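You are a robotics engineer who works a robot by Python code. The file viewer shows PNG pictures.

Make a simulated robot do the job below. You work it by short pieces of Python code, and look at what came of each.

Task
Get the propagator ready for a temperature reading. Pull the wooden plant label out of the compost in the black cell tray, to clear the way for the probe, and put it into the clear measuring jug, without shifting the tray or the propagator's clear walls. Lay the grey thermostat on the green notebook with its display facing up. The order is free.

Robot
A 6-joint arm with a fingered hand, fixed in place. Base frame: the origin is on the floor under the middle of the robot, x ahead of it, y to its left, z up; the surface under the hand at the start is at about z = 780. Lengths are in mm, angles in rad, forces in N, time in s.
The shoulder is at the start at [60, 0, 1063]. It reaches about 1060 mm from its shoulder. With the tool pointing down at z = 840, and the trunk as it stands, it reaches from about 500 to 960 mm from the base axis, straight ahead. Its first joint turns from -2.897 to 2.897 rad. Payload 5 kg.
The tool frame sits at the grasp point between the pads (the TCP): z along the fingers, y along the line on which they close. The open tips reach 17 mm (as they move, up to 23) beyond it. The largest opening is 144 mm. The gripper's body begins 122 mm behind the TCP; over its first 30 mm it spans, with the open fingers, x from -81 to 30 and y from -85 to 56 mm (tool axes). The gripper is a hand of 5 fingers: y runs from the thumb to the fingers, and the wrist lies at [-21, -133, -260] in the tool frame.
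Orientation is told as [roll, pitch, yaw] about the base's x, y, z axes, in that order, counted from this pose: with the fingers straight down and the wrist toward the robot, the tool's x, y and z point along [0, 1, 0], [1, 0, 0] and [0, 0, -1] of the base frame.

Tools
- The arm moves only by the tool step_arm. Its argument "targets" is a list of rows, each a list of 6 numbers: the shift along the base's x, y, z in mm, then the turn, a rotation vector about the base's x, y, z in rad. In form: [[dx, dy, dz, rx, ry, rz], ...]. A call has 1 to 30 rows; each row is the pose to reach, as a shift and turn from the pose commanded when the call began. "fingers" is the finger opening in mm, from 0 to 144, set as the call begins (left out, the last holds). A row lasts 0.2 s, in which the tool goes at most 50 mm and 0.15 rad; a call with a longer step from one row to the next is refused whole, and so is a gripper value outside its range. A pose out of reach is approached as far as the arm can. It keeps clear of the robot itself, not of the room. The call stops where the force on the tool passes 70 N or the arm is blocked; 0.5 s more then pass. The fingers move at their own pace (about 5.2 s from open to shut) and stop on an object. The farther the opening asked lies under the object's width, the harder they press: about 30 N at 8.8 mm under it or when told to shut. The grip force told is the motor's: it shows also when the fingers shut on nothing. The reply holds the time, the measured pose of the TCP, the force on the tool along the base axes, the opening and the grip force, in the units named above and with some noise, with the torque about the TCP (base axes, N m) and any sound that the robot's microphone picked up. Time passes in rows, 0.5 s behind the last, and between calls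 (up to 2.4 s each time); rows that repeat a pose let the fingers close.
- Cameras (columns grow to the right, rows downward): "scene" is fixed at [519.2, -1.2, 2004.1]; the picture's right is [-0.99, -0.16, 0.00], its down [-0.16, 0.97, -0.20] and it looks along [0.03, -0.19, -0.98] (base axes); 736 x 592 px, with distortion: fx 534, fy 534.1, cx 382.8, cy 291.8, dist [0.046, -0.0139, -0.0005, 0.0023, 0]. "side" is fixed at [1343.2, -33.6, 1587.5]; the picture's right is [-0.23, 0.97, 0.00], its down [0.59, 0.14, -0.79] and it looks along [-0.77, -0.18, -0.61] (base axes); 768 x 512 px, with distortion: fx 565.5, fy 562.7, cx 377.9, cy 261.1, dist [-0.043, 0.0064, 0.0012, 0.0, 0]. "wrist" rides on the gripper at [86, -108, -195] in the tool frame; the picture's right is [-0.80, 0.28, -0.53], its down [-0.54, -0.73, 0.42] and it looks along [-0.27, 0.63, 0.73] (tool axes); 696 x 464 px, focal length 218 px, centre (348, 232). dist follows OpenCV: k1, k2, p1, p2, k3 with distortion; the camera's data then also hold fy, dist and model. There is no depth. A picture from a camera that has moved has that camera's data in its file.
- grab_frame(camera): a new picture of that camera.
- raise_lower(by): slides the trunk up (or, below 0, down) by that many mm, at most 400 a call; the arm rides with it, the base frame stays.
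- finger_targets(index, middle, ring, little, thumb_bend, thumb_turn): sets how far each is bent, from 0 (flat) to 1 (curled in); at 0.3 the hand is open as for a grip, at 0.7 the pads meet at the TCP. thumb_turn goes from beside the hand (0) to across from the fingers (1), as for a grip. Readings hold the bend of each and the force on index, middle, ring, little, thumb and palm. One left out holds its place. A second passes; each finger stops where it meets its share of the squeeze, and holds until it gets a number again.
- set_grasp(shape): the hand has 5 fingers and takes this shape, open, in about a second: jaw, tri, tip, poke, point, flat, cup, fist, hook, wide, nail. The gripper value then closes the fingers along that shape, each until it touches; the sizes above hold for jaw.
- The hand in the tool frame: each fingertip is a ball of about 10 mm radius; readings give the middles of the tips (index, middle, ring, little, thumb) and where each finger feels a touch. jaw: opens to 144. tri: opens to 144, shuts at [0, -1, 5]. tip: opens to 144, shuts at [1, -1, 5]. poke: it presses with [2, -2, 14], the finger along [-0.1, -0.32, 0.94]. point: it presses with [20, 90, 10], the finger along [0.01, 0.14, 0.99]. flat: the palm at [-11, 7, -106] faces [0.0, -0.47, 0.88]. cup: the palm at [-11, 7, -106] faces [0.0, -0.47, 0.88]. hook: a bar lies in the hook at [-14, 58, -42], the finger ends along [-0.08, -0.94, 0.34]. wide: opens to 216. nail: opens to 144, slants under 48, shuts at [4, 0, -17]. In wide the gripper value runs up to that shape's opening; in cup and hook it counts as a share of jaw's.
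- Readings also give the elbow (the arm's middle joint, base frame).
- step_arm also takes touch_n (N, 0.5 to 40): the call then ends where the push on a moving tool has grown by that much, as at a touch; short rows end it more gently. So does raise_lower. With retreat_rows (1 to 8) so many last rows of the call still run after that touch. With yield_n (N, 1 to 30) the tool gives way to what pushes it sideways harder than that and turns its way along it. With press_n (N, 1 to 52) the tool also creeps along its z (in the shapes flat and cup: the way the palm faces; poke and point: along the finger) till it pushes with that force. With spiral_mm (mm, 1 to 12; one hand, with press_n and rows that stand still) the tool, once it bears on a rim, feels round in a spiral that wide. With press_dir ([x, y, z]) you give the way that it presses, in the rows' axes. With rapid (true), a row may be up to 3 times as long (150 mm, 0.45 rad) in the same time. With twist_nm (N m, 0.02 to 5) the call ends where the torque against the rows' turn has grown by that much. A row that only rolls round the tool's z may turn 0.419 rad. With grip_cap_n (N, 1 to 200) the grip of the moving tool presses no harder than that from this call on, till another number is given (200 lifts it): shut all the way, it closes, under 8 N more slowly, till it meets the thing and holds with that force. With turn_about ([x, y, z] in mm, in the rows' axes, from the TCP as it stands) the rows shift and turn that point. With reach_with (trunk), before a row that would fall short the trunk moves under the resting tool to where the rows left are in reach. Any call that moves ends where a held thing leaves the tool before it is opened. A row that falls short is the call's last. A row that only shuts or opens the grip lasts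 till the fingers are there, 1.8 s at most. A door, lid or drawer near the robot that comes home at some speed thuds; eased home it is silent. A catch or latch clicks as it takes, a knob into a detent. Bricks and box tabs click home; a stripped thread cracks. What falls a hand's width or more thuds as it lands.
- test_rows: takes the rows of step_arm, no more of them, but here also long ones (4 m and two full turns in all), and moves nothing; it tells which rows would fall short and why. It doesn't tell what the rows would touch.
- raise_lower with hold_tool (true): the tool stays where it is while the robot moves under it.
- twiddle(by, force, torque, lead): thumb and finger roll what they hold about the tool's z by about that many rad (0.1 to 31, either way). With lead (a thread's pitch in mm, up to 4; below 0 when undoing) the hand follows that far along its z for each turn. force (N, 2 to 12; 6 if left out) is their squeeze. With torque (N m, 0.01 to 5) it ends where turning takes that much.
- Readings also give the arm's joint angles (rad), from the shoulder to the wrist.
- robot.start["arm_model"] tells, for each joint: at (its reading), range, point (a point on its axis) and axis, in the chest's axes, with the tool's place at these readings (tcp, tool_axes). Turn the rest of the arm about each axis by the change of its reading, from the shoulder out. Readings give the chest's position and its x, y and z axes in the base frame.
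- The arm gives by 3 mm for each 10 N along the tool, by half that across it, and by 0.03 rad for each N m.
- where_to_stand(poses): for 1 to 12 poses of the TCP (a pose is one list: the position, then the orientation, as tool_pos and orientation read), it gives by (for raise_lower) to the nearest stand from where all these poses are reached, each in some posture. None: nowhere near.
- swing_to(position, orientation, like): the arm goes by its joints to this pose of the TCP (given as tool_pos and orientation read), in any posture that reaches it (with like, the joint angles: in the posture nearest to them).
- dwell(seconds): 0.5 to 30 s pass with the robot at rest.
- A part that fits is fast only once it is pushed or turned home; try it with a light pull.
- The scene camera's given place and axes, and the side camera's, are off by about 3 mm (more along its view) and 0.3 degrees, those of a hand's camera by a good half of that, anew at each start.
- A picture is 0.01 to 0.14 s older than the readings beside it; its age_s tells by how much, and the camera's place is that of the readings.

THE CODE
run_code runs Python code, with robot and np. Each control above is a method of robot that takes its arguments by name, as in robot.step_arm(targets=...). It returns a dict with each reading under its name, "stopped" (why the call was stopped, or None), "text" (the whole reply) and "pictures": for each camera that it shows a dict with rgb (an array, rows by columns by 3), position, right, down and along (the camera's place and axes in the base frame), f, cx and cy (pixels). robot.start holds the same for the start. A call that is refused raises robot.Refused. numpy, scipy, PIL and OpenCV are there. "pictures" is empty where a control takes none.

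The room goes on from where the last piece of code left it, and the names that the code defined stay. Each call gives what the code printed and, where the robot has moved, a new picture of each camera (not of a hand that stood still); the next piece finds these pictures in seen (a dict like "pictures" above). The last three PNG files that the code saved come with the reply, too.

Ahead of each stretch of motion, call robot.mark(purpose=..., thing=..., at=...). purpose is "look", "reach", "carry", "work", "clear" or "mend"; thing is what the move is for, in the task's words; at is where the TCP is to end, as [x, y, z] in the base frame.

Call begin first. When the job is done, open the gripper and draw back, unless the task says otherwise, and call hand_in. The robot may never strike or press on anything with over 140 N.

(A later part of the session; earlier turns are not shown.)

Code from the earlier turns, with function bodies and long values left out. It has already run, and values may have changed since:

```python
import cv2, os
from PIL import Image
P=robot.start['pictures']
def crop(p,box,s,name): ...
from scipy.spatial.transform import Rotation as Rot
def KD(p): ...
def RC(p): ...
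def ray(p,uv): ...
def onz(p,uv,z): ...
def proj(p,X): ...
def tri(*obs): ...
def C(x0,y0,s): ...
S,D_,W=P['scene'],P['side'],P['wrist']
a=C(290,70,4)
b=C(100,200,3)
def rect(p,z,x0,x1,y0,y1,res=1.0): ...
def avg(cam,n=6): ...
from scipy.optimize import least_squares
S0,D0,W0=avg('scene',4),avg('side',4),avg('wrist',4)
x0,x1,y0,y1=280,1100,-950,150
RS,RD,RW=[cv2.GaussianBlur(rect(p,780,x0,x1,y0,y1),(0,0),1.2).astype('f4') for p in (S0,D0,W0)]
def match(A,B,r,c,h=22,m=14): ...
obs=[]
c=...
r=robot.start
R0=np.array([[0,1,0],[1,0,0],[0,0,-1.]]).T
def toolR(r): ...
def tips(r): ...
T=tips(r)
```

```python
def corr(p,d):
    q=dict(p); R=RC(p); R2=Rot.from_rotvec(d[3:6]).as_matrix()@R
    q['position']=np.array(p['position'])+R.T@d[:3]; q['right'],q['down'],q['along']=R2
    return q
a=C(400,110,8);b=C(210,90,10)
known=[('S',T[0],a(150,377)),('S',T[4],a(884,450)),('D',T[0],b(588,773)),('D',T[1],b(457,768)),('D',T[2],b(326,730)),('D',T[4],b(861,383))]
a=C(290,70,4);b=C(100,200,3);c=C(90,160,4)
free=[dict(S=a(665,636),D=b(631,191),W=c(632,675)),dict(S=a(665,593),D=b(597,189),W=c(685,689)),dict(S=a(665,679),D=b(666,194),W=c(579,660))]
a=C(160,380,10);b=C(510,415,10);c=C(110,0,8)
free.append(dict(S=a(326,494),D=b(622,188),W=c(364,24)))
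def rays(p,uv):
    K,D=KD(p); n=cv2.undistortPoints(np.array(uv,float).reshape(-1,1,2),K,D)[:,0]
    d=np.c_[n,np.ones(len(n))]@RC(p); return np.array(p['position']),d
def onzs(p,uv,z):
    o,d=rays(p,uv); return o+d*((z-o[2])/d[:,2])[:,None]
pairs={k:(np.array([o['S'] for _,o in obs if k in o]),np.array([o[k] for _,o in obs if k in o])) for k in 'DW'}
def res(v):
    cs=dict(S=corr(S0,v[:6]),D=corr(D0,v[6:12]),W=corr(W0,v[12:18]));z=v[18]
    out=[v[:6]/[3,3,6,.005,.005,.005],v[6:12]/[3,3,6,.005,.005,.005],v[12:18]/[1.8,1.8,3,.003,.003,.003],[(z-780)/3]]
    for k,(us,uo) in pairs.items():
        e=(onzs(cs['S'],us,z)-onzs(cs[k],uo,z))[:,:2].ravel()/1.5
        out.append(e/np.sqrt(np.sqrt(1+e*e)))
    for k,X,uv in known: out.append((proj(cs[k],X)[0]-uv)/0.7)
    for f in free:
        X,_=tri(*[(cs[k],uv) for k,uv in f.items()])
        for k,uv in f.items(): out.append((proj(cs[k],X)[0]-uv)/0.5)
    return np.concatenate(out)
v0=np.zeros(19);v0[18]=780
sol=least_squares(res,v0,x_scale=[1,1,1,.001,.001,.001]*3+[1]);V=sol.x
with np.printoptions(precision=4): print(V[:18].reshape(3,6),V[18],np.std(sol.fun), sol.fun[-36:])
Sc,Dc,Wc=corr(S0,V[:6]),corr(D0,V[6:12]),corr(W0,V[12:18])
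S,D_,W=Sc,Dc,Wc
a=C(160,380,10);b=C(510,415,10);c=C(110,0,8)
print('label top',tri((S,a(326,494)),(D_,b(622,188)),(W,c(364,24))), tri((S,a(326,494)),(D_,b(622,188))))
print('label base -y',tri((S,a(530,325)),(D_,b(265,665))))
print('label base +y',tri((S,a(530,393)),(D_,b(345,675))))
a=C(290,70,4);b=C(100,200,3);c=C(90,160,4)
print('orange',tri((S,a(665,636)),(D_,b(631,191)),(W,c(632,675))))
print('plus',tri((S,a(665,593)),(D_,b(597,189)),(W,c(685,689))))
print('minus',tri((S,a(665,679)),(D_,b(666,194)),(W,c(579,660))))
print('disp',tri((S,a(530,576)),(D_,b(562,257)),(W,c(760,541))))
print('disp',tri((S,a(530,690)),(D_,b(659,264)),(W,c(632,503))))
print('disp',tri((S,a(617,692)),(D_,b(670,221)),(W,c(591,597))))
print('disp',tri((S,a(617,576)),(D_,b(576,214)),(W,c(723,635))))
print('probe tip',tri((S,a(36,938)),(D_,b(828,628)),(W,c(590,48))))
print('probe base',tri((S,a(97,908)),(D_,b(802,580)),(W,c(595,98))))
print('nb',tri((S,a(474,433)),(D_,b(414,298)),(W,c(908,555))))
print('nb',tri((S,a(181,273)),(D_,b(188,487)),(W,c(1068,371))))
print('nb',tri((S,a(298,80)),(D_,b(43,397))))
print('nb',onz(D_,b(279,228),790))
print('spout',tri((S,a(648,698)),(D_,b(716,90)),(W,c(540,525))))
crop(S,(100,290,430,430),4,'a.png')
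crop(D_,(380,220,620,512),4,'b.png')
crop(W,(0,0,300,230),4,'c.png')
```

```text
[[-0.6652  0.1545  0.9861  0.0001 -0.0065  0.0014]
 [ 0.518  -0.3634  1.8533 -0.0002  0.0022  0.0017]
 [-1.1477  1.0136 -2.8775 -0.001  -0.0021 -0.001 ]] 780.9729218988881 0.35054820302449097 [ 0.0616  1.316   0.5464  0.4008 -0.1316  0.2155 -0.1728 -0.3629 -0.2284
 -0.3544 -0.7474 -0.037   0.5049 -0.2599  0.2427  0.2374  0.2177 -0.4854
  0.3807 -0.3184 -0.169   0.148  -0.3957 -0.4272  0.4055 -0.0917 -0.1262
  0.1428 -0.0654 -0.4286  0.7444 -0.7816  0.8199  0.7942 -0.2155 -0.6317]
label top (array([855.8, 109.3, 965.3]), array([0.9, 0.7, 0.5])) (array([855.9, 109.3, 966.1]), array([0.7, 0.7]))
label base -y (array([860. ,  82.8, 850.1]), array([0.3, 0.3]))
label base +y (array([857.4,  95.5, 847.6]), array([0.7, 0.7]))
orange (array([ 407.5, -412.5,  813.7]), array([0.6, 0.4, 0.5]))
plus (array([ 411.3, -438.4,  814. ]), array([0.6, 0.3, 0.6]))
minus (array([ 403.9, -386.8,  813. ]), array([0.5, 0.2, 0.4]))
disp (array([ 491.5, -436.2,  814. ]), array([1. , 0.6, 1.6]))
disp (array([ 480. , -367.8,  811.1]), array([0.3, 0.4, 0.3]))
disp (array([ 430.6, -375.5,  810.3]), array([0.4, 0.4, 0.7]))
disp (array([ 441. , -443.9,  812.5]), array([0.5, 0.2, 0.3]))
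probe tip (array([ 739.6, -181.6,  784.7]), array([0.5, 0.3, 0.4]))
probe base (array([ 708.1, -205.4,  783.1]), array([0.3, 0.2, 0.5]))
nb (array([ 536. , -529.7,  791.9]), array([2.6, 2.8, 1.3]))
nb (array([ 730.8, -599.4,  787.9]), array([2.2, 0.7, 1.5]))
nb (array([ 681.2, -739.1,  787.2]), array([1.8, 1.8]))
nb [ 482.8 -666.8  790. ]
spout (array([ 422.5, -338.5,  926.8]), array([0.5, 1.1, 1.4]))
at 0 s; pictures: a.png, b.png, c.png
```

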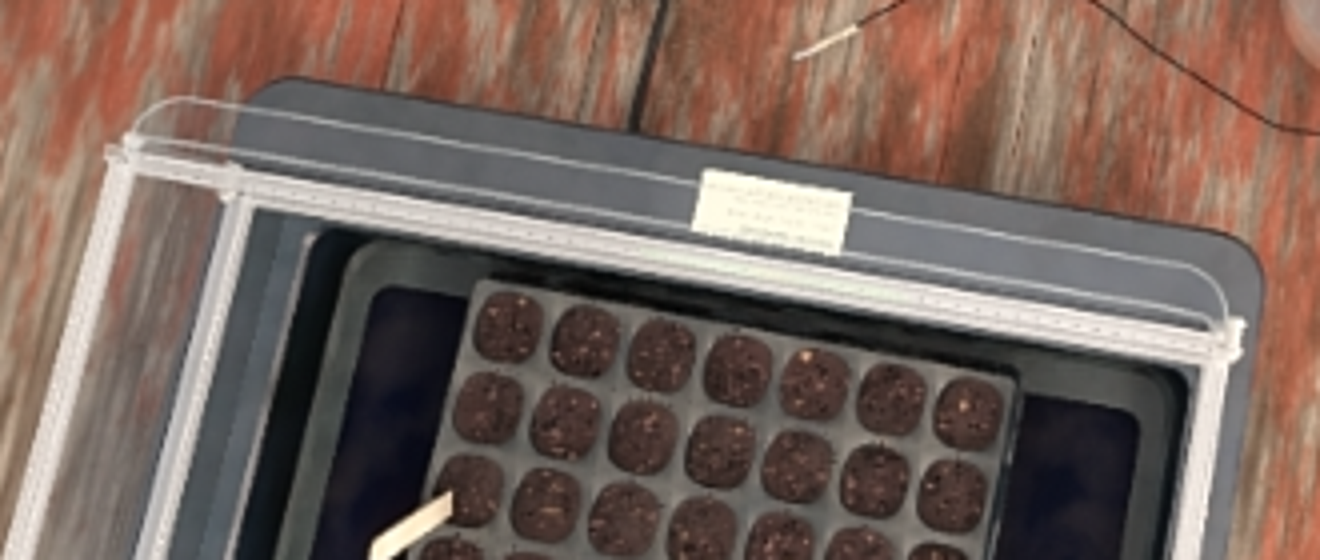

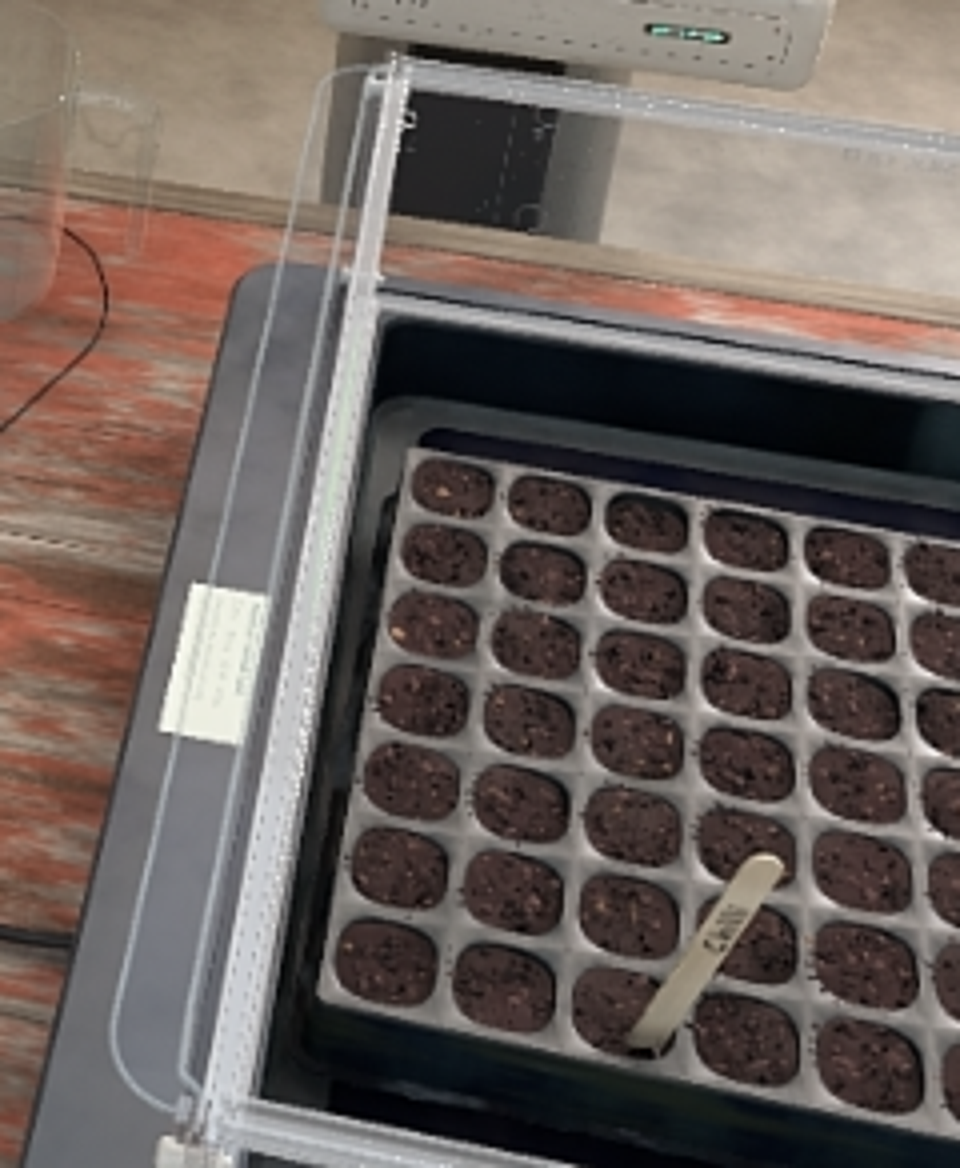

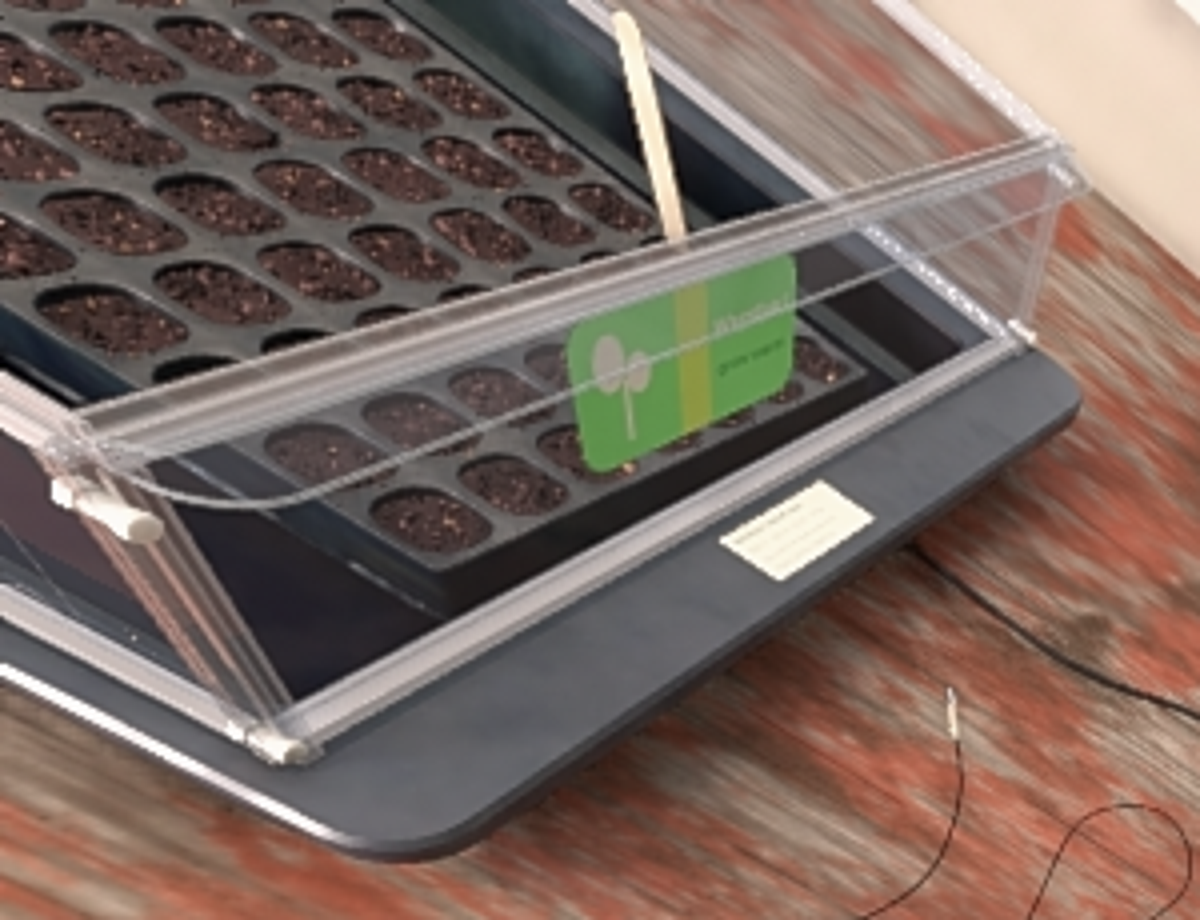

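```python
a=C(100,290,4);b=C(380,220,4);c=C(0,0,4)
print('near corner top',tri((S,a(1222,345)),(D_,b(397,66)),(W,c(75,435))))
print('far corner top',tri((S,a(125,160)),(D_,b(220,1115)),(W,c(1055,150))))
print('far corner bottom',tri((S,a(236,180)),(W,c(1018,335))))
print('tray corners',tri((S,a(478,278)),(D_,b(318,997)),(W,c(868,372))),tri((S,a(1018,372)),(D_,b(408,447)),(W,c(440,574))))
from PIL import ImageDraw
def over(p,box,s,name,lines=(),pts=(),gain=None):
    im=Image.fromarray(p['rgb']).crop(box); im=im.resize((im.width*s,im.height*s),Image.BICUBIC); d=ImageDraw.Draw(im)
    for L in lines:
        uv=(proj(p,L)+0.5-box[:2])*s; d.line([tuple(q) for q in uv],fill=(0,255,255),width=1)
    for X in pts:
        for u,v in (proj(p,X)+0.5-box[:2])*s: d.ellipse([u-2,v-2,u+2,v+2],fill=(0,0,255))
    im.save(name)
def circ(c,r,n=24):
    t=np.linspace(0,2*np.pi,n+1);return np.c_[c[0]+r*np.cos(t),c[1]+r*np.sin(t),np.full(n+1,c[2])]
a=C(290,70,4);b=C(100,200,3);c=C(90,160,4)
rim=[(W,c(*q)) for q in [(115,470),(145,385),(250,310),(350,292),(430,303),(490,338),(165,570),(260,607)]]+[(S,a(*q)) for q in [(517,820),(540,765),(750,830)]]+[(D_,b(*q)) for q in [(820,55),(897,105),(820,155),(870,67)]]
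def f(v): return [np.linalg.norm(onz(p,uv,v[2])[:2]-v[:2])-v[3] for p,uv in rim]
s=least_squares(f,[420,-270,925,55]);print(s.x,s.fun);JUG=s.x
L=[circ(JUG[:3],JUG[3]),circ([JUG[0],JUG[1],781],43)]
over(S,(390,195,490,345),7,'a.png',pts=L)
over(D_,(270,200,440,320),7,'b.png',pts=L)
over(W,(90,210,300,360),6,'c.png',pts=L)
```

```text
near corner top (array([480. , -50.2, 997.2]), array([0.8, 0.6, 0.5]))
far corner top (array([1001.7,  -50.9,  992.4]), array([1.4, 1.5, 1.2]))
far corner bottom (array([1004.7,  -55.9,  861.4]), array([1.4, 1.4]))
tray corners (array([869.5, -26.9, 856.3]), array([0.2, 0.4, 0.3])) (array([578. , -22.9, 855.2]), array([2.1, 1.8, 0.3]))
[ 420.3 -269.   926.    59.3] [ 0.2  0.6  0.4 -0.1  0.3 -0.5  0.1 -0.6  1.1 -1.3  0.6  0.6 -2.2  0.9
  0. ]
at 0 s; pictures: a.png, b.png, c.png
```

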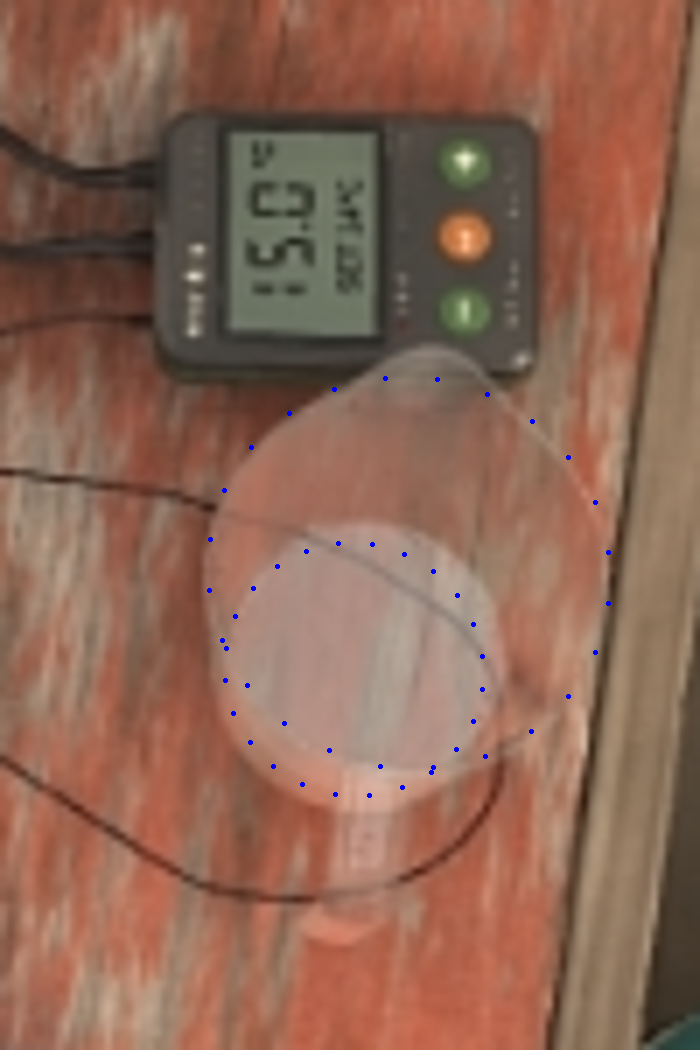

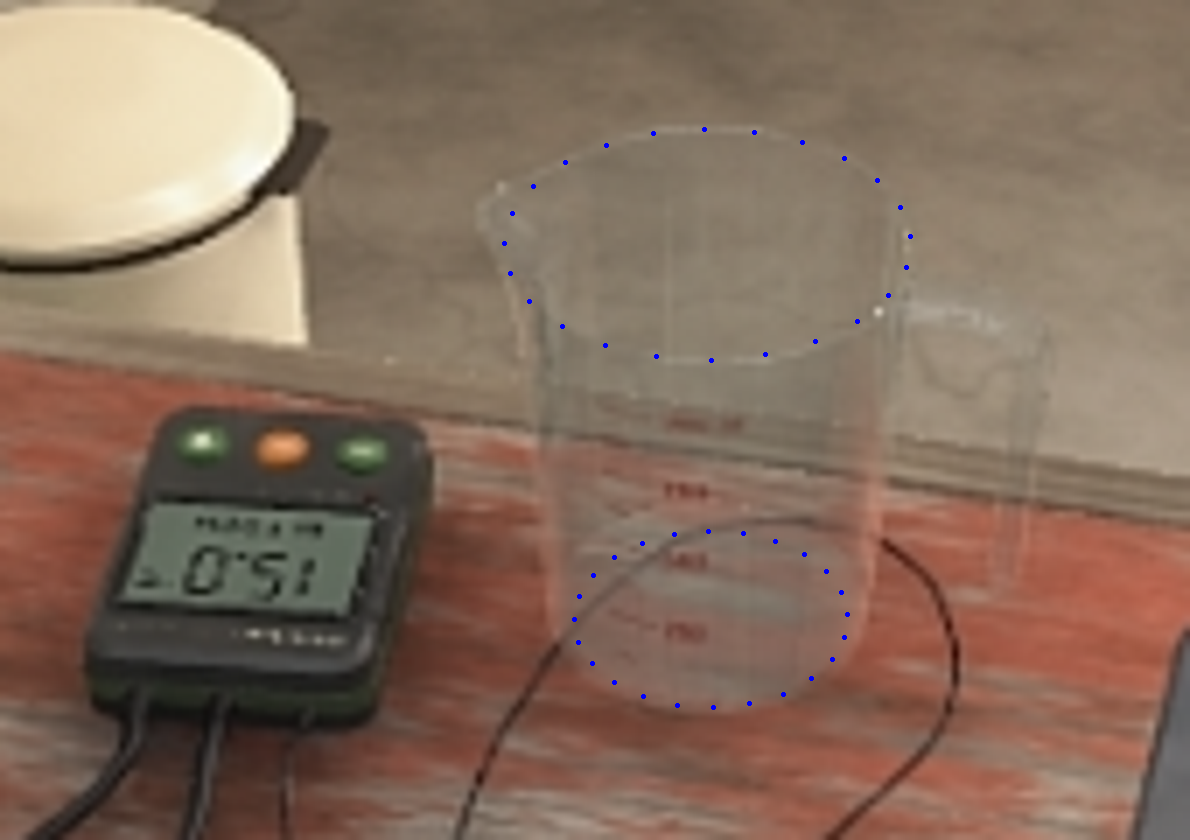

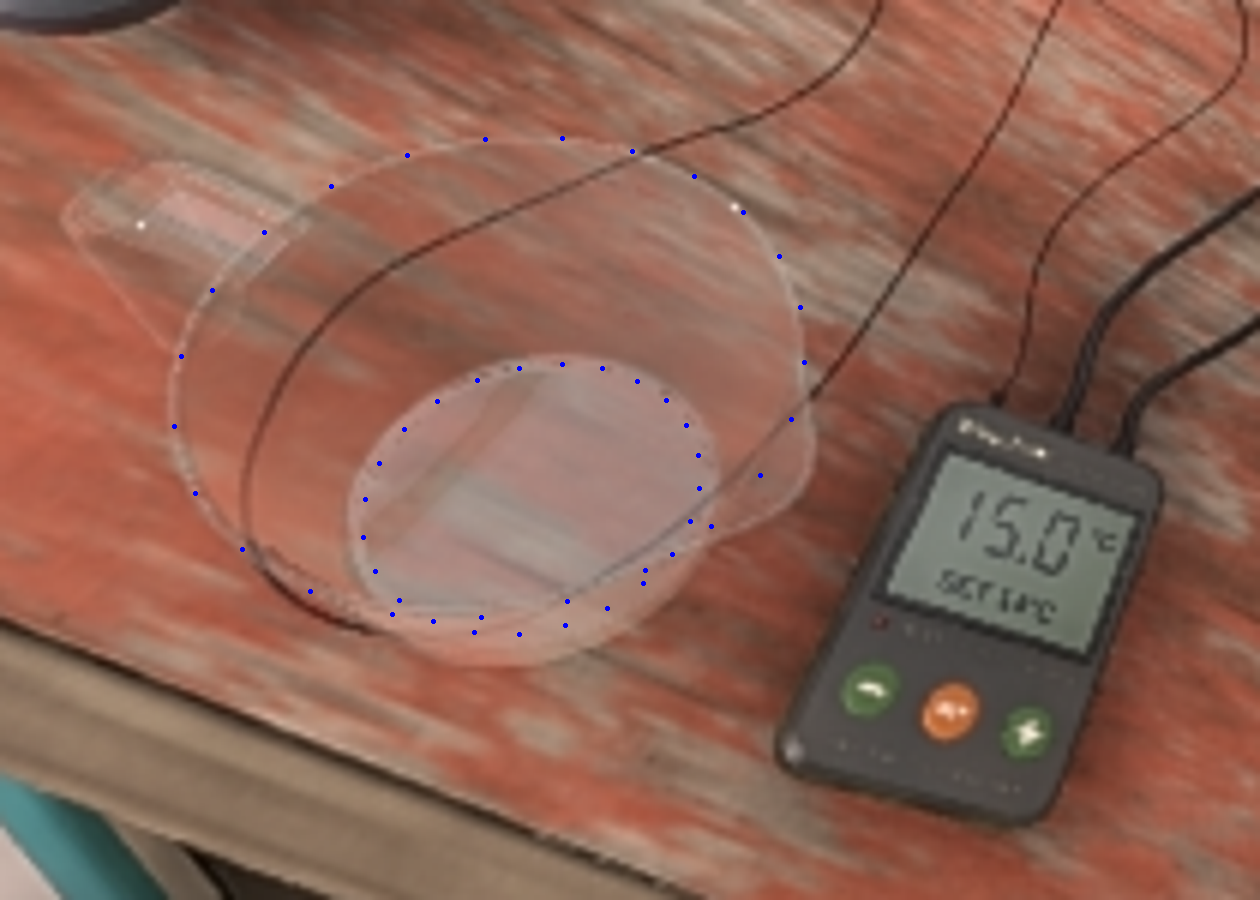

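```python
def rbox(c,yaw,L,Wd,z,r=10):
    out=[]
    for sx,sy,a0 in ((1,1,0),(-1,1,90),(-1,-1,180),(1,-1,270)):
        for t in np.radians(np.linspace(a0,a0+90,5)):
            out.append([sx*(L/2-r)+r*np.cos(t),sy*(Wd/2-r)+r*np.sin(t),0])
    out.append(out[0])
    return np.array(out)@Rot.from_euler('z',yaw).as_matrix().T+[c[0],c[1],z]
TH=np.array([447.5,-406.6]);THY=np.radians(8.4)
L=[rbox(TH,THY,126,88,z) for z in (784,808)]
over(S,(400,200,480,260),12,'a.png',lines=L)
over(D_,(270,245,345,315),12,'b.png',lines=L)
over(W,(210,265,295,355),10,'c.png',lines=L)
a=C(400,110,8);b=C(210,90,10)
r=robot.start
tt=lambda X:(X[0]-r['tool_pos'])@toolR(r)
for n,us,ud in (('idx MCP',(385,185),(636,60)),('idx PIP',(258,290),(610,435)),('idx DIP',(190,350),(597,642)),('mid MCP',(375,55),(458,55)),('mid PIP',(160,125),(397,445)),('mid DIP',(135,235),(420,675))):
    X=tri((S,a(*us)),(D_,b(*ud)));print(n,tt(X),X[1])
def rows_to(r,pos,ori):
    dR=Rot.from_euler('xyz',ori)*Rot.from_euler('xyz',r['orientation']).inv()
    return list(np.array(pos)-r['tool_pos'])+list(dR.as_rotvec())
yw=THY+np.pi/2
print(robot.test_rows(targets=[rows_to(r,[455,-420,960],[0,0,yw]),rows_to(r,[455,-406,798],[0,0,yw]),rows_to(r,[455,-420,860],[0,0,yw]),rows_to(r,[607,-634,860],[0,0,yw-.45]),rows_to(r,[607,-634,806],[0,0,yw-.45])])['text'])
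print(robot.where_to_stand(poses=[[455,-406,798,0,0,yw],[607,-634,806,0,0,yw-.45],[856,106,945,-.17,0,.17],[840,120,1170,-.17,0,.17],[420,-270,915,0,0,0]]))
```

```text
idx MCP [  16.8   41.8 -111.9] [0.2 0.2]
idx PIP [ 12.4  61.6 -51.6] [0.3 0.3]
idx DIP [ 10.9  73.5 -17.4] [0.1 0.1]
mid MCP [ -11.5   47.9 -112. ] [1.6 1.6]
mid PIP [-16.   87.3 -58.9] [1.3 1.3]
mid DIP [-15.2  89.5 -15.7] [0.5 0.5]
would fall short: row 1, 2, 3, 4, 5 (row 1: joint 6 at its end (1 is at the shoulder); short by 40.0 mm and 0.454 rad; no clear posture reaches the last pose from here; with reach_with the robot looks for a place from which the rows are in reach)
fingertips at the last pose, as now bent (base frame): [[623.0, -554.0, 803.0], [647.0, -560.0, 802.0], [670.0, -566.0, 808.0], [690.0, -576.0, 834.0], [583.0, -713.0, 804.0]]
{'stopped': None, 'text': 'by: None', 'by': None, 'pictures': {}}
at 0 s; pictures: scene, wrist, side, a.png, b.png, c.png
```

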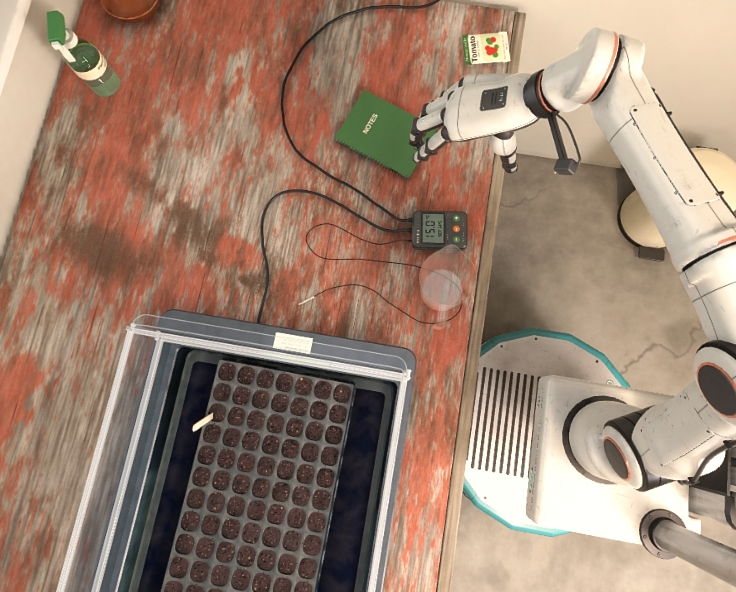

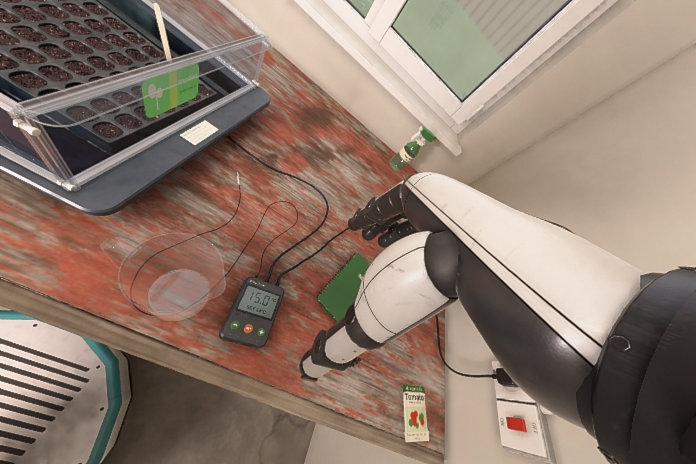

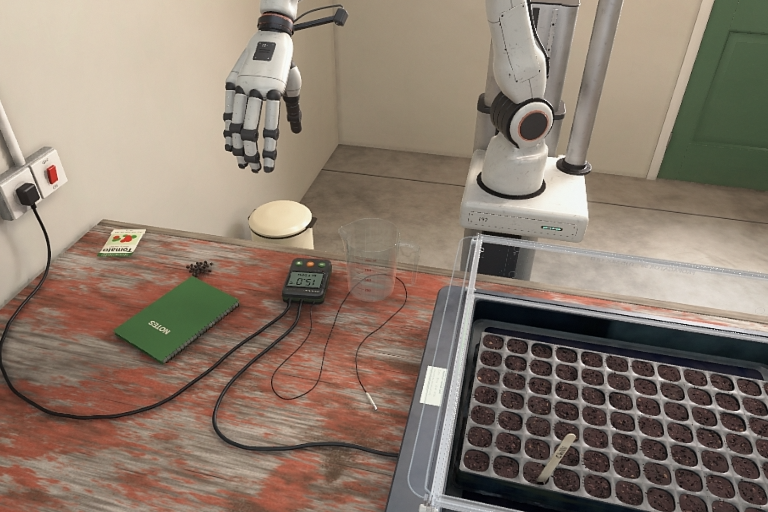

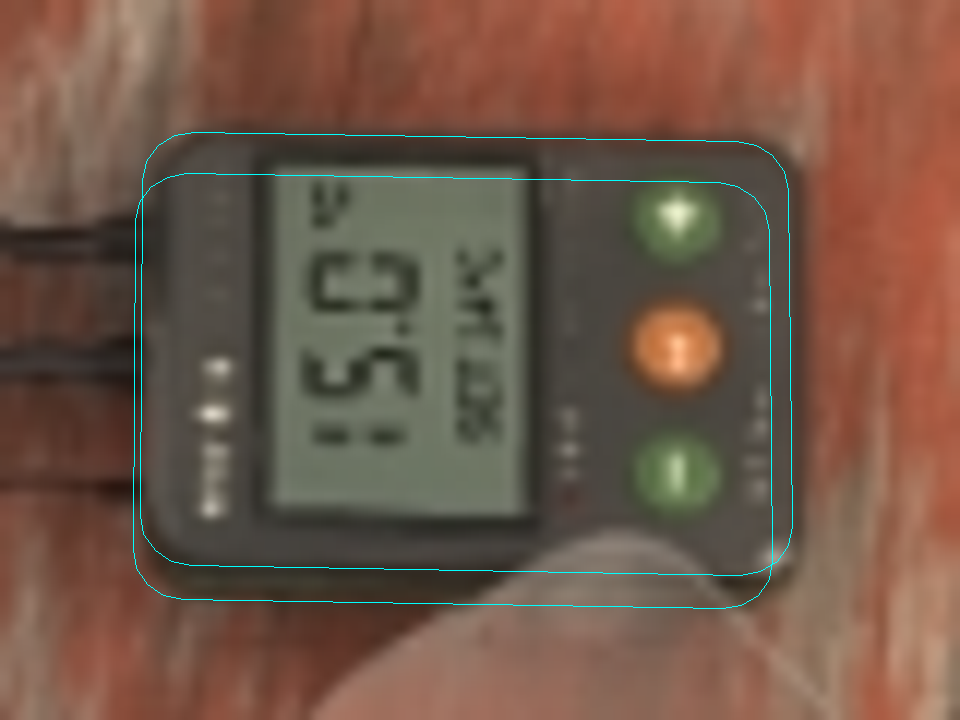

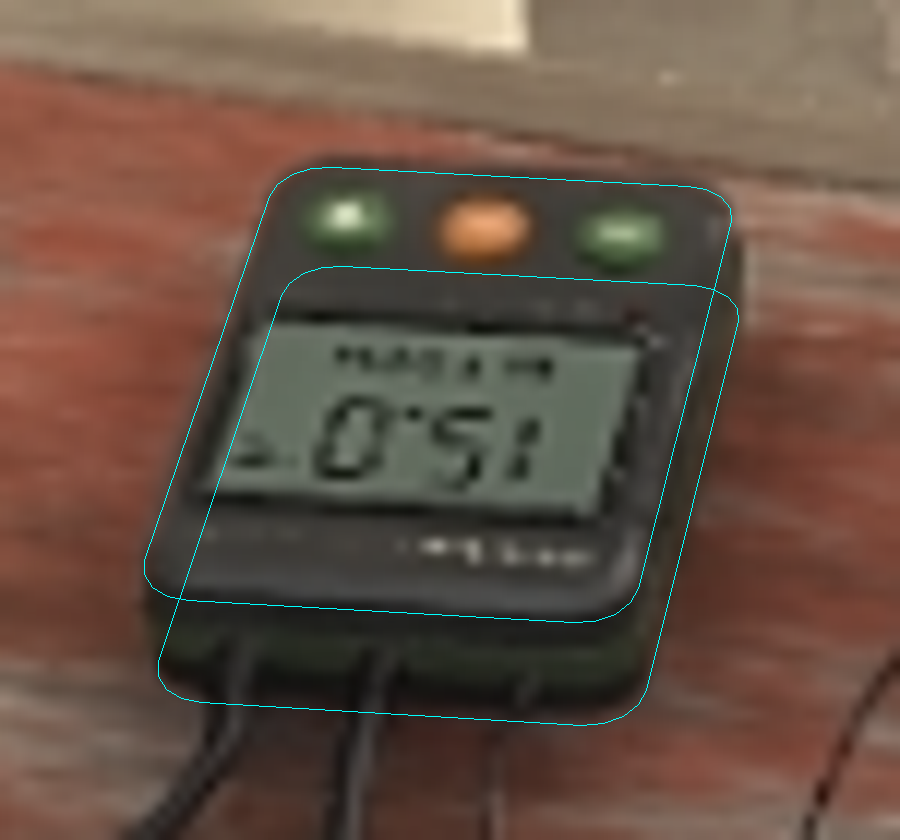

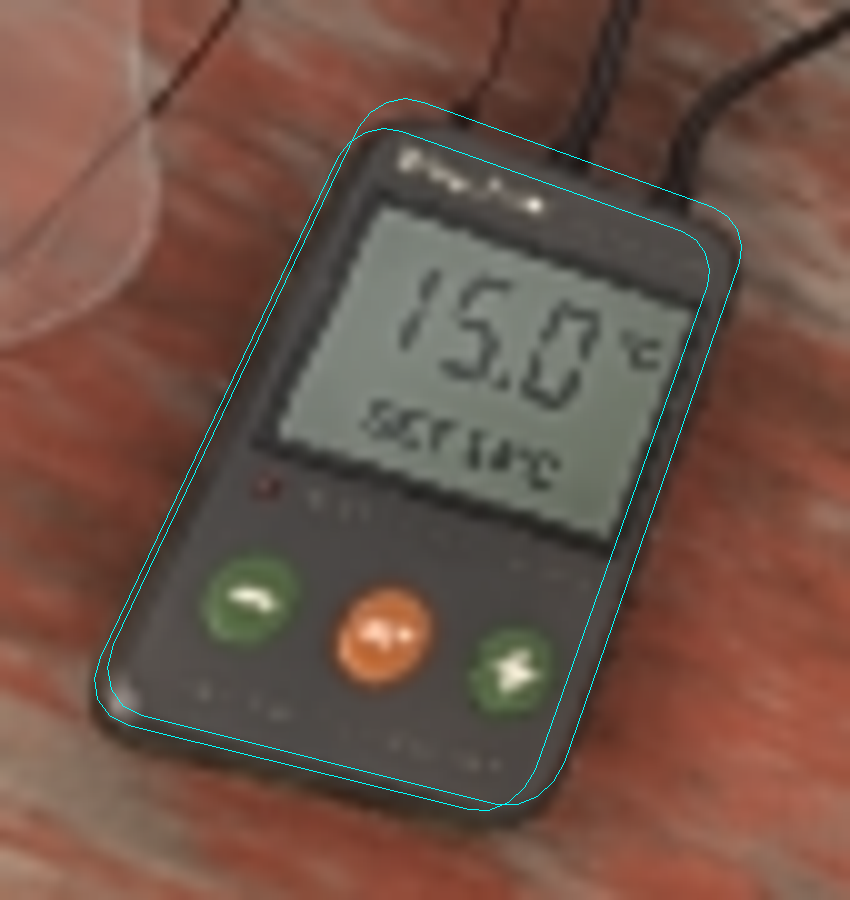

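```python
TH=np.array([445.5,-406.8])
AM=robot.start['arm_model']
q0=np.array(AM['at']);PT=np.array(AM['point']);AX=np.array(AM['axis']);RG=np.array(AM['range'])
CH=np.array(robot.start['chest position']);CA=np.array(robot.start['chest axes']).T
J=[0,1,3,4,5,6]
def rod(a,t):
    a=a/np.linalg.norm(a);K=np.array([[0,-a[2],a[1]],[a[2],0,-a[0]],[-a[1],a[0],0]]);return np.eye(3)+np.sin(t)*K+(1-np.cos(t))*K@K
def fk(q6,dz=0,full=False):
    R=np.eye(3);t=np.zeros(3);pts=[];axs=[]
    for j,qq in zip(J,q6):
        pts.append(R@PT[j]+t);axs.append(CA@R@AX[j])
        Rj=rod(AX[j],qq-q0[j]); t=t+R@(PT[j]-Rj@PT[j]); R=R@Rj
    o=CH+[0,0,dz]
    p=CA@(R@AM['tcp']+t)+o; Rt=CA@R@np.array(AM['tool_axes']).T
    if full: return p,Rt,np.array(pts)@CA.T+o,np.array(axs)
    return p,Rt
def ik(p,Rt,q,dz=0,n=60):
    q=np.array(q,float)
    for i in range(n):
        pp,RR,pts,axs=fk(q,dz,True)
        e=np.r_[(p-pp)/300,Rot.from_matrix(Rt@RR.T).as_rotvec()]
        if np.linalg.norm(e)<1e-4: break
        Jm=np.vstack([np.cross(axs,pp-pts).T/300,axs.T])
        d=np.linalg.solve(Jm.T@Jm+1e-4*np.eye(6),Jm.T@e); m=np.abs(d).max()
        q+=d*min(1,0.3/m)
    return q,np.linalg.norm(e)
def E(o): return Rot.from_euler('xyz',o).as_matrix()@R0
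def allik(p,Rt,dz=0,N=40):
    rng=np.random.default_rng(0);out=[]
    for i in range(N):
        q,e=ik(np.array(p,float),Rt,rng.uniform(RG[J,0],RG[J,1]),dz)
        q=(q+np.pi)%(2*np.pi)-np.pi
        if e<1e-3 and q[2]>0 and abs(q[0])<1.6 and not any(np.abs(q-o).max()<.02 for o in out): out.append(q)
    return out
ok=lambda q:bool(np.all(q>=RG[J,0])&np.all(q<=RG[J,1]))
np.set_printoptions(precision=2,suppress=True,linewidth=160)
print(fk(q0[J]))
for name,p,o in [('th',[450,-406,798],[0,0,yw]),('th-',[450,-406,798],[0,0,yw-np.pi]),('thL',[450,-406,798],[0,0,THY]),('nb',[607,-634,806],[0,0,yw-.45]),('nb',[607,-634,806],[0,0,yw-1]),('nb',[607,-634,806],[0,0,0]),('nb-',[607,-634,806],[0,0,yw-np.pi-.45]),('lab',[856,106,945],[-.17,0,.17]),('labup',[840,120,1170],[-.17,0,.17]),('jug',[420,-270,915],[0,0,0])]:
    for dz in (0,-150):
        print(name,o,dz,[(q,ok(q)) for q in allik(p,E(o),dz,24)])
```

```text
(array([ 440.34, -437.33, 1118.47]), array([[ 0.,  1., -0.],
       [ 1., -0., -0.],
       [-0., -0., -1.]]))
th [0, 0, np.float64(1.7174039839624202)] 0 [(array([ 0.89,  0.97,  1.13, -0.34,  1.97,  2.95]), True), (array([ 0.89,  0.97,  1.13, -2.18, -1.97,  1.1 ]), True)]
th [0, 0, np.float64(1.7174039839624202)] -150 [(array([ 0.89,  0.8 ,  1.04, -0.56,  2.37,  2.79]), True), (array([ 0.89,  0.8 ,  1.04, -1.93, -2.37,  1.42]), True)]
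th- [0, 0, np.float64(-1.424188669627373)] 0 [(array([ 0.67,  0.41,  2.11, -1.46,  0.51,  1.82]), True), (array([ 0.67,  0.41,  2.11,  1.94, -0.51, -1.07]), True)]
th- [0, 0, np.float64(-1.424188669627373)] -150 [(array([ 0.67,  0.13,  2.04, -0.97,  0.72,  1.14]), True), (array([ 0.67,  0.13,  2.04,  2.54, -0.72, -1.63]), True)]
thL [0, 0, np.float64(0.1466076571675237)] 0 [(array([ 1.04,  0.56,  1.87,  0.79,  0.84, -2.2 ]), True), (array([ 1.04,  0.56,  1.87, -1.92, -0.84,  1.39]), True)]
thL [0, 0, np.float64(0.1466076571675237)] -150 [(array([ 1.04,  0.31,  1.8 ,  0.49,  1.08, -1.93]), True), (array([ 1.04,  0.31,  1.8 , -2.07, -1.08,  1.79]), True)]
nb [0, 0, np.float64(1.2674039839624203)] 0 []
nb [0, 0, np.float64(1.2674039839624203)] -150 []
nb [0, 0, np.float64(0.7174039839624202)] 0 []
nb [0, 0, np.float64(0.7174039839624202)] -150 []
nb [0, 0, 0] 0 []
nb [0, 0, 0] -150 []
nb- [0, 0, np.float64(-1.8741886696273728)] 0 [(array([ 0.72,  1.27,  0.56, -1.03,  1.32,  1.02]), True), (array([ 0.72,  1.27,  0.56,  2.85, -1.32, -1.39]), True)]
nb- [0, 0, np.float64(-1.8741886696273728)] -150 []
lab [-0.17, 0, 0.17] 0 [(array([-0.16,  0.74,  1.15,  3.1 , -0.71, -2.88]), False), (array([-0.16,  0.74,  1.15, -0.41,  0.7 , -0.11]), True)]
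lab [-0.17, 0, 0.17] -150 [(array([-0.16,  0.71,  0.84, -3.  , -1.11, -2.86]), False), (array([-0.16,  0.71,  0.84, -0.46,  1.11, -0.32]), True)]
labup [-0.17, 0, 0.17] 0 [(array([-0.18,  0.73,  0.62, -2.92, -1.35, -2.79]), False), (array([-0.18,  0.73,  0.62, -0.54,  1.35, -0.41]), True)]
labup [-0.17, 0, 0.17] -150 []
jug [0, 0, 0] 0 [(array([ 0.91, -0.01,  2.3 ,  0.74,  0.74, -1.81]), True), (array([ 0.91, -0.01,  2.3 , -2.02, -0.74,  1.71]), True)]
jug [0, 0, 0] -150 [(array([ 0.91, -0.2 ,  2.09,  0.35,  1.08, -1.51]), True), (array([ 0.91, -0.2 ,  2.09, -2.21, -1.08,  2.21]), True)]
at 0 s; pictures: none, as the robot has not moved
```

```python
ex=np.array([np.cos(THY),np.sin(THY),0]);ey=np.array([-np.sin(THY),np.cos(THY),0]);THc=np.r_[TH,0]
def onplane(p,uv,p0,n):
    o,d=ray(p,uv);return o+d*((p0-o)@n)/(d@n)
b=C(270,245,12);a=C(400,200,12);c=C(210,265,10)
for ud,us,uw in (((240,655),(140,243),(678,205)),((385,658),(140,357),(572,165)),((530,680),(137,485),(462,122))):
    X=onplane(D_,b(*ud),THc+63.5*ex,ex);Y=tri((D_,b(*ud)),(S,a(*us)))[0]
    print((X-THc)@np.c_[ex,ey,[0,0,1]],(Y-THc)@np.c_[ex,ey,[0,0,1]])
a=C(290,70,4);b=C(100,200,3)
NBp=np.array([onz(S,a(474,433),789),onz(S,a(181,273),789),onz(S,a(298,80),789),onz(D_,b(279,228),789)]);print(NBp,NBp.mean(0))
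d=(NBp[1]-NBp[0])+(NBp[2]-NBp[3]);NBY=np.arctan2(d[1],d[0]);print(NBY)
g=THc+5*ey
nb=NBp.mean(0)-10*np.array([np.cos(NBY),np.sin(NBY),0])
print(robot.test_rows(targets=[rows_to(r,[g[0],g[1],880],[0,0,THY]),rows_to(r,[g[0],g[1],804],[0,0,THY]),rows_to(r,[g[0],g[1],860],[0,0,THY]),rows_to(r,[nb[0],nb[1],860],[0,0,NBY]),rows_to(r,[nb[0],nb[1],810],[0,0,NBY]),rows_to(r,[nb[0],nb[1],900],[0,0,NBY])])['text'])
print(allik([nb[0],nb[1],812],E([0,0,NBY])))
im=np.clip((D_['rgb'][280:325,275:335]/255.)**0.5*255,0,255).astype('u1');Image.fromarray(im).resize((960,720),Image.BICUBIC).save('a.png')
```

```text
[ 63.5  -26.52 794.47] [ 64.76 -25.85 795.5 ]
[ 63.5   -0.48 795.8 ] [ 64.7   -0.81 797.11]
[ 63.5   25.12 792.63] [ 64.94  24.62 794.22]
[[ 537.16 -528.38  789.  ]
 [ 730.24 -601.22  789.  ]
 [ 681.54 -740.06  789.  ]
 [ 481.73 -667.56  789.  ]] [ 607.67 -634.3   789.  ]
-0.3543110774725573
every row is in reach
fingertips at the last pose, as now bent (base frame): [[678.0, -650.0, 897.0], [670.0, -674.0, 896.0], [663.0, -696.0, 902.0], [653.0, -716.0, 928.0], [521.0, -602.0, 898.0]]
[array([ 0.98,  1.1 ,  0.85,  0.34,  0.84, -1.18]), array([ 0.98,  1.1 ,  0.85, -2.36, -0.84,  2.4 ])]
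at 0 s; pictures: scene, wrist, side, a.png
```

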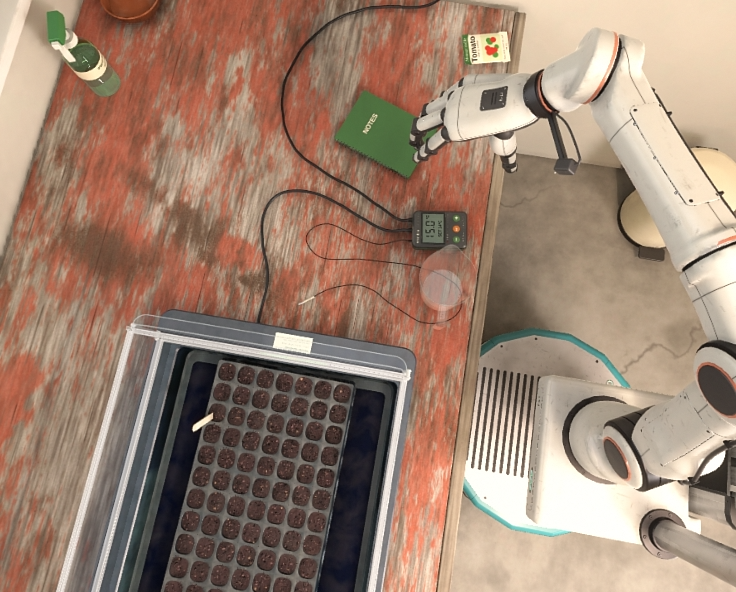

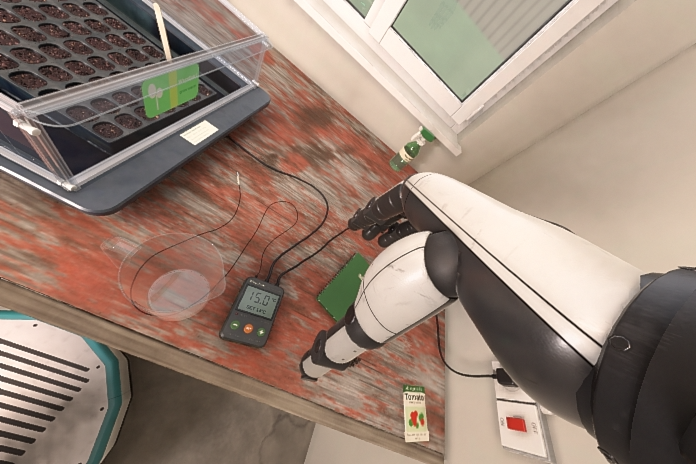

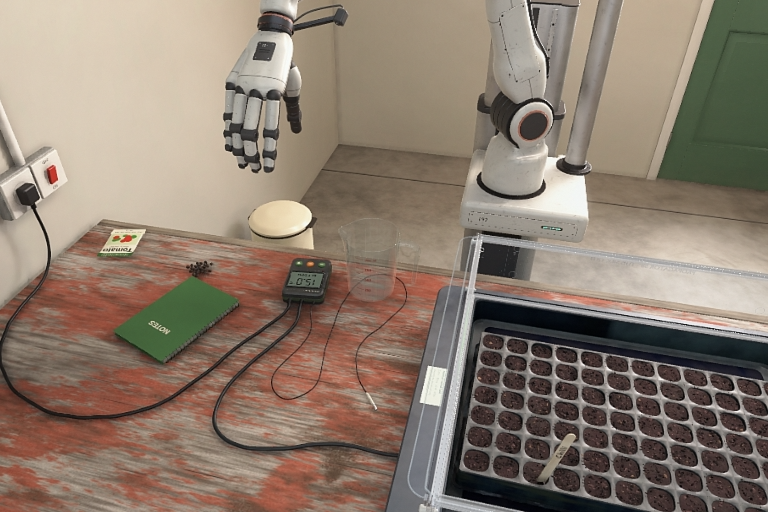

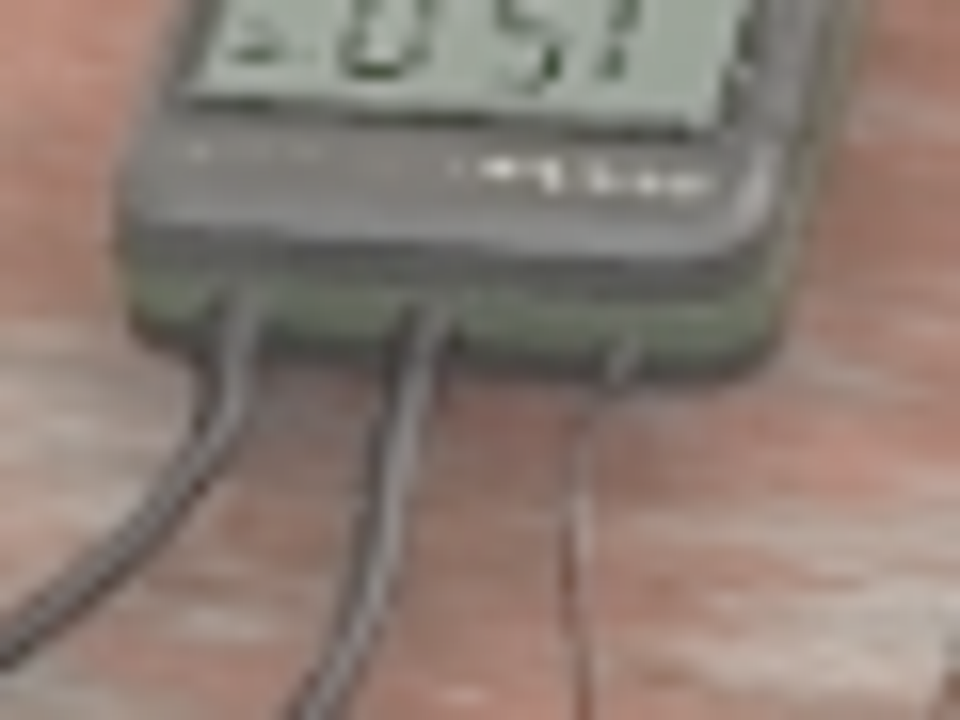

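```python
from scipy.interpolate import BSpline
cmd=dict(p=np.array(robot.start['tool_pos'],float),R=Rot.from_euler('xyz',[0,0,0]))
def path(ps,oris,n,ease=True):
    "rows along a B-spline from the commanded pose through control poses"
    ctl=[np.zeros(6)]+[np.r_[np.array(p,float)-cmd['p'],((o if isinstance(o,Rot) else Rot.from_euler('xyz',o))*cmd['R'].inv()).as_rotvec()] for p,o in zip(ps,oris)]
    ctl=np.array(ctl);k=min(2,len(ctl)-1)
    kn=np.r_[np.zeros(k),np.linspace(0,1,len(ctl)-k+1),np.ones(k)]
    u=np.linspace(0,1,1000);X=BSpline(kn,ctl,k)(u)
    s=np.r_[0,np.cumsum(np.linalg.norm(np.diff(X,axis=0)*[1,1,1,200,200,200],axis=1))];s/=s[-1]
    t=np.arange(1,n+1)/n
    if ease: t=0.5-0.5*np.cos(np.pi*t)
    return np.array([np.interp(t,s,X[:,i]) for i in range(6)]).T
def show(r):
    for k in ('stopped','time_s','tool_pos','orientation','wrist_force','wrist_torque','width','gripper_force','finger forces','fingertips','joint angles'): print(k,r.get(k))
def run(rows,**kw):
    global last
    rows=np.array(rows,float)
    last=robot.step_arm(targets=rows.tolist(),**kw)
    if last['stopped']:
        cmd['p']=np.array(last['tool_pos'],float);cmd['R']=Rot.from_euler('xyz',last['orientation'])
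    else:
        cmd['p']=cmd['p']+rows[-1,:3];cmd['R']=Rot.from_rotvec(rows[-1,3:])*cmd['R']
    print(last['text']);return last
g=THc+3.5*ey+0.5*ex
rows=path([[g[0],g[1]-6,960],[g[0],g[1],838]],[[0,0,THY]]*2,13)
robot.mark(purpose='reach',thing='grey thermostat',at=[float(g[0]),float(g[1]),804.])
run(rows);
```

```text
time_s: 3.6
tool_pos: [445.3, -403.9, 840.5]
orientation: [-0.002, 0.0, 0.144]
wrist_force: [0.5, 0.3, -0.5]
wrist_torque: [-0.02, 0.03, 0.01]
width: 144.1
gripper_force: 0.1
shape: jaw
bend: [0.3, 0.3, 0.3, 0.3, 0.3, 0.97]
finger forces: [0.0, 0.0, 0.0, 0.0, 0.1, 0.1]
fingertips: [[9.3, 80.8, 5.2], [-15.2, 82.0, 5.7], [-39.2, 82.9, 0.5], [-60.7, 79.2, -25.8], [0.0, -82.5, 3.4]]
joint angles: [1.045, 0.463, 0.0, 1.89, 0.707, 0.888, -2.121]
elbow: [155.0, -166.9, 1364.0]
joints allow a turn about the tool's z of: [0.873, -1.047]
trunk travel left (down, up): [-472.0, 118.0]
chest position: [0.8, -0.2, 1062.5]
chest axes: [[1.0, 0.0, -0.0005], [0.0, 1.0, 0.0008], [0.0005, -0.0008, 1.0]]
at 4 s; pictures: scene, wrist, side
```

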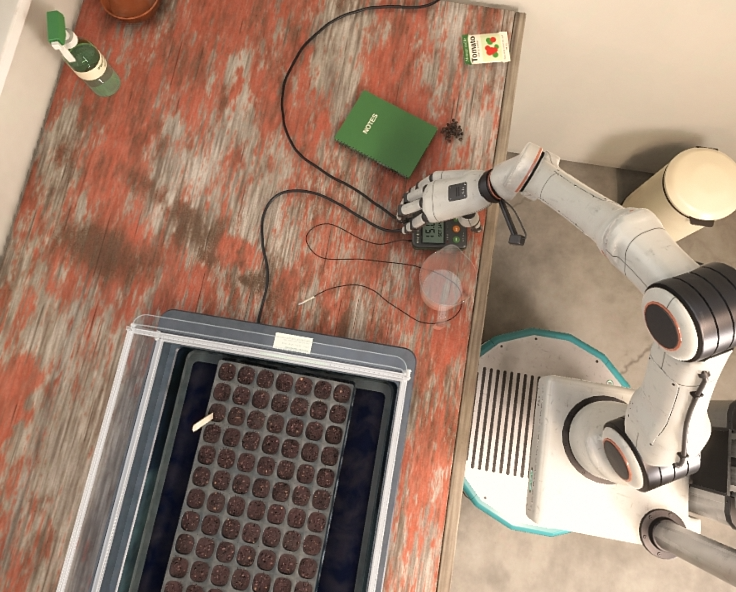

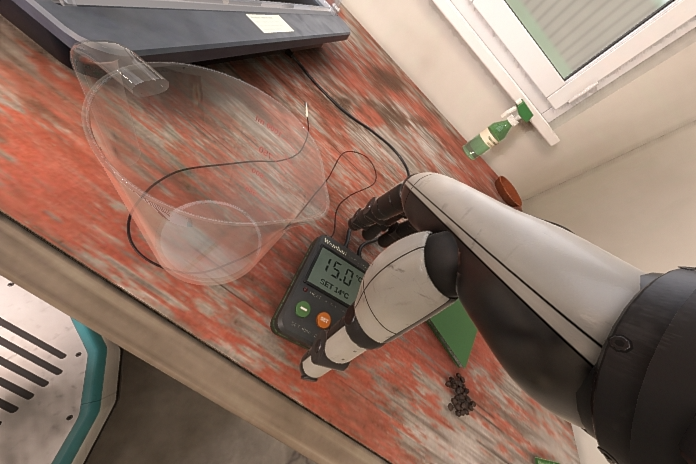

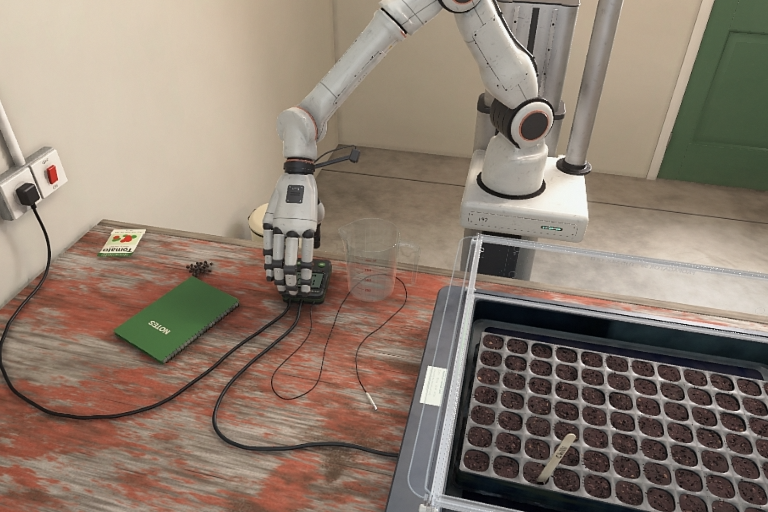

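```python
def cams(s=None):
    s=s or seen
    return corr(s['scene'],V[:6]),corr(s['side'],V[6:12]),corr(s['wrist'],V[12:18])
S1,D1,W1=cams()
L=[rbox(TH,THY,127,88,z) for z in (784,808)]
pts=[tips(last),np.array([[407.5,-412.5,813.7],[403.9,-386.8,813.]])]
over(W1,(250,180,420,390),5,'a.png',lines=L,pts=pts)
over(S1,(385,170,500,260),9,'b.png',lines=L,pts=pts)
rr=robot.grab_frame(camera='side');print(rr.get('tool_pos'))
```

```text
None
at 4 s; pictures: a.png, b.png
```

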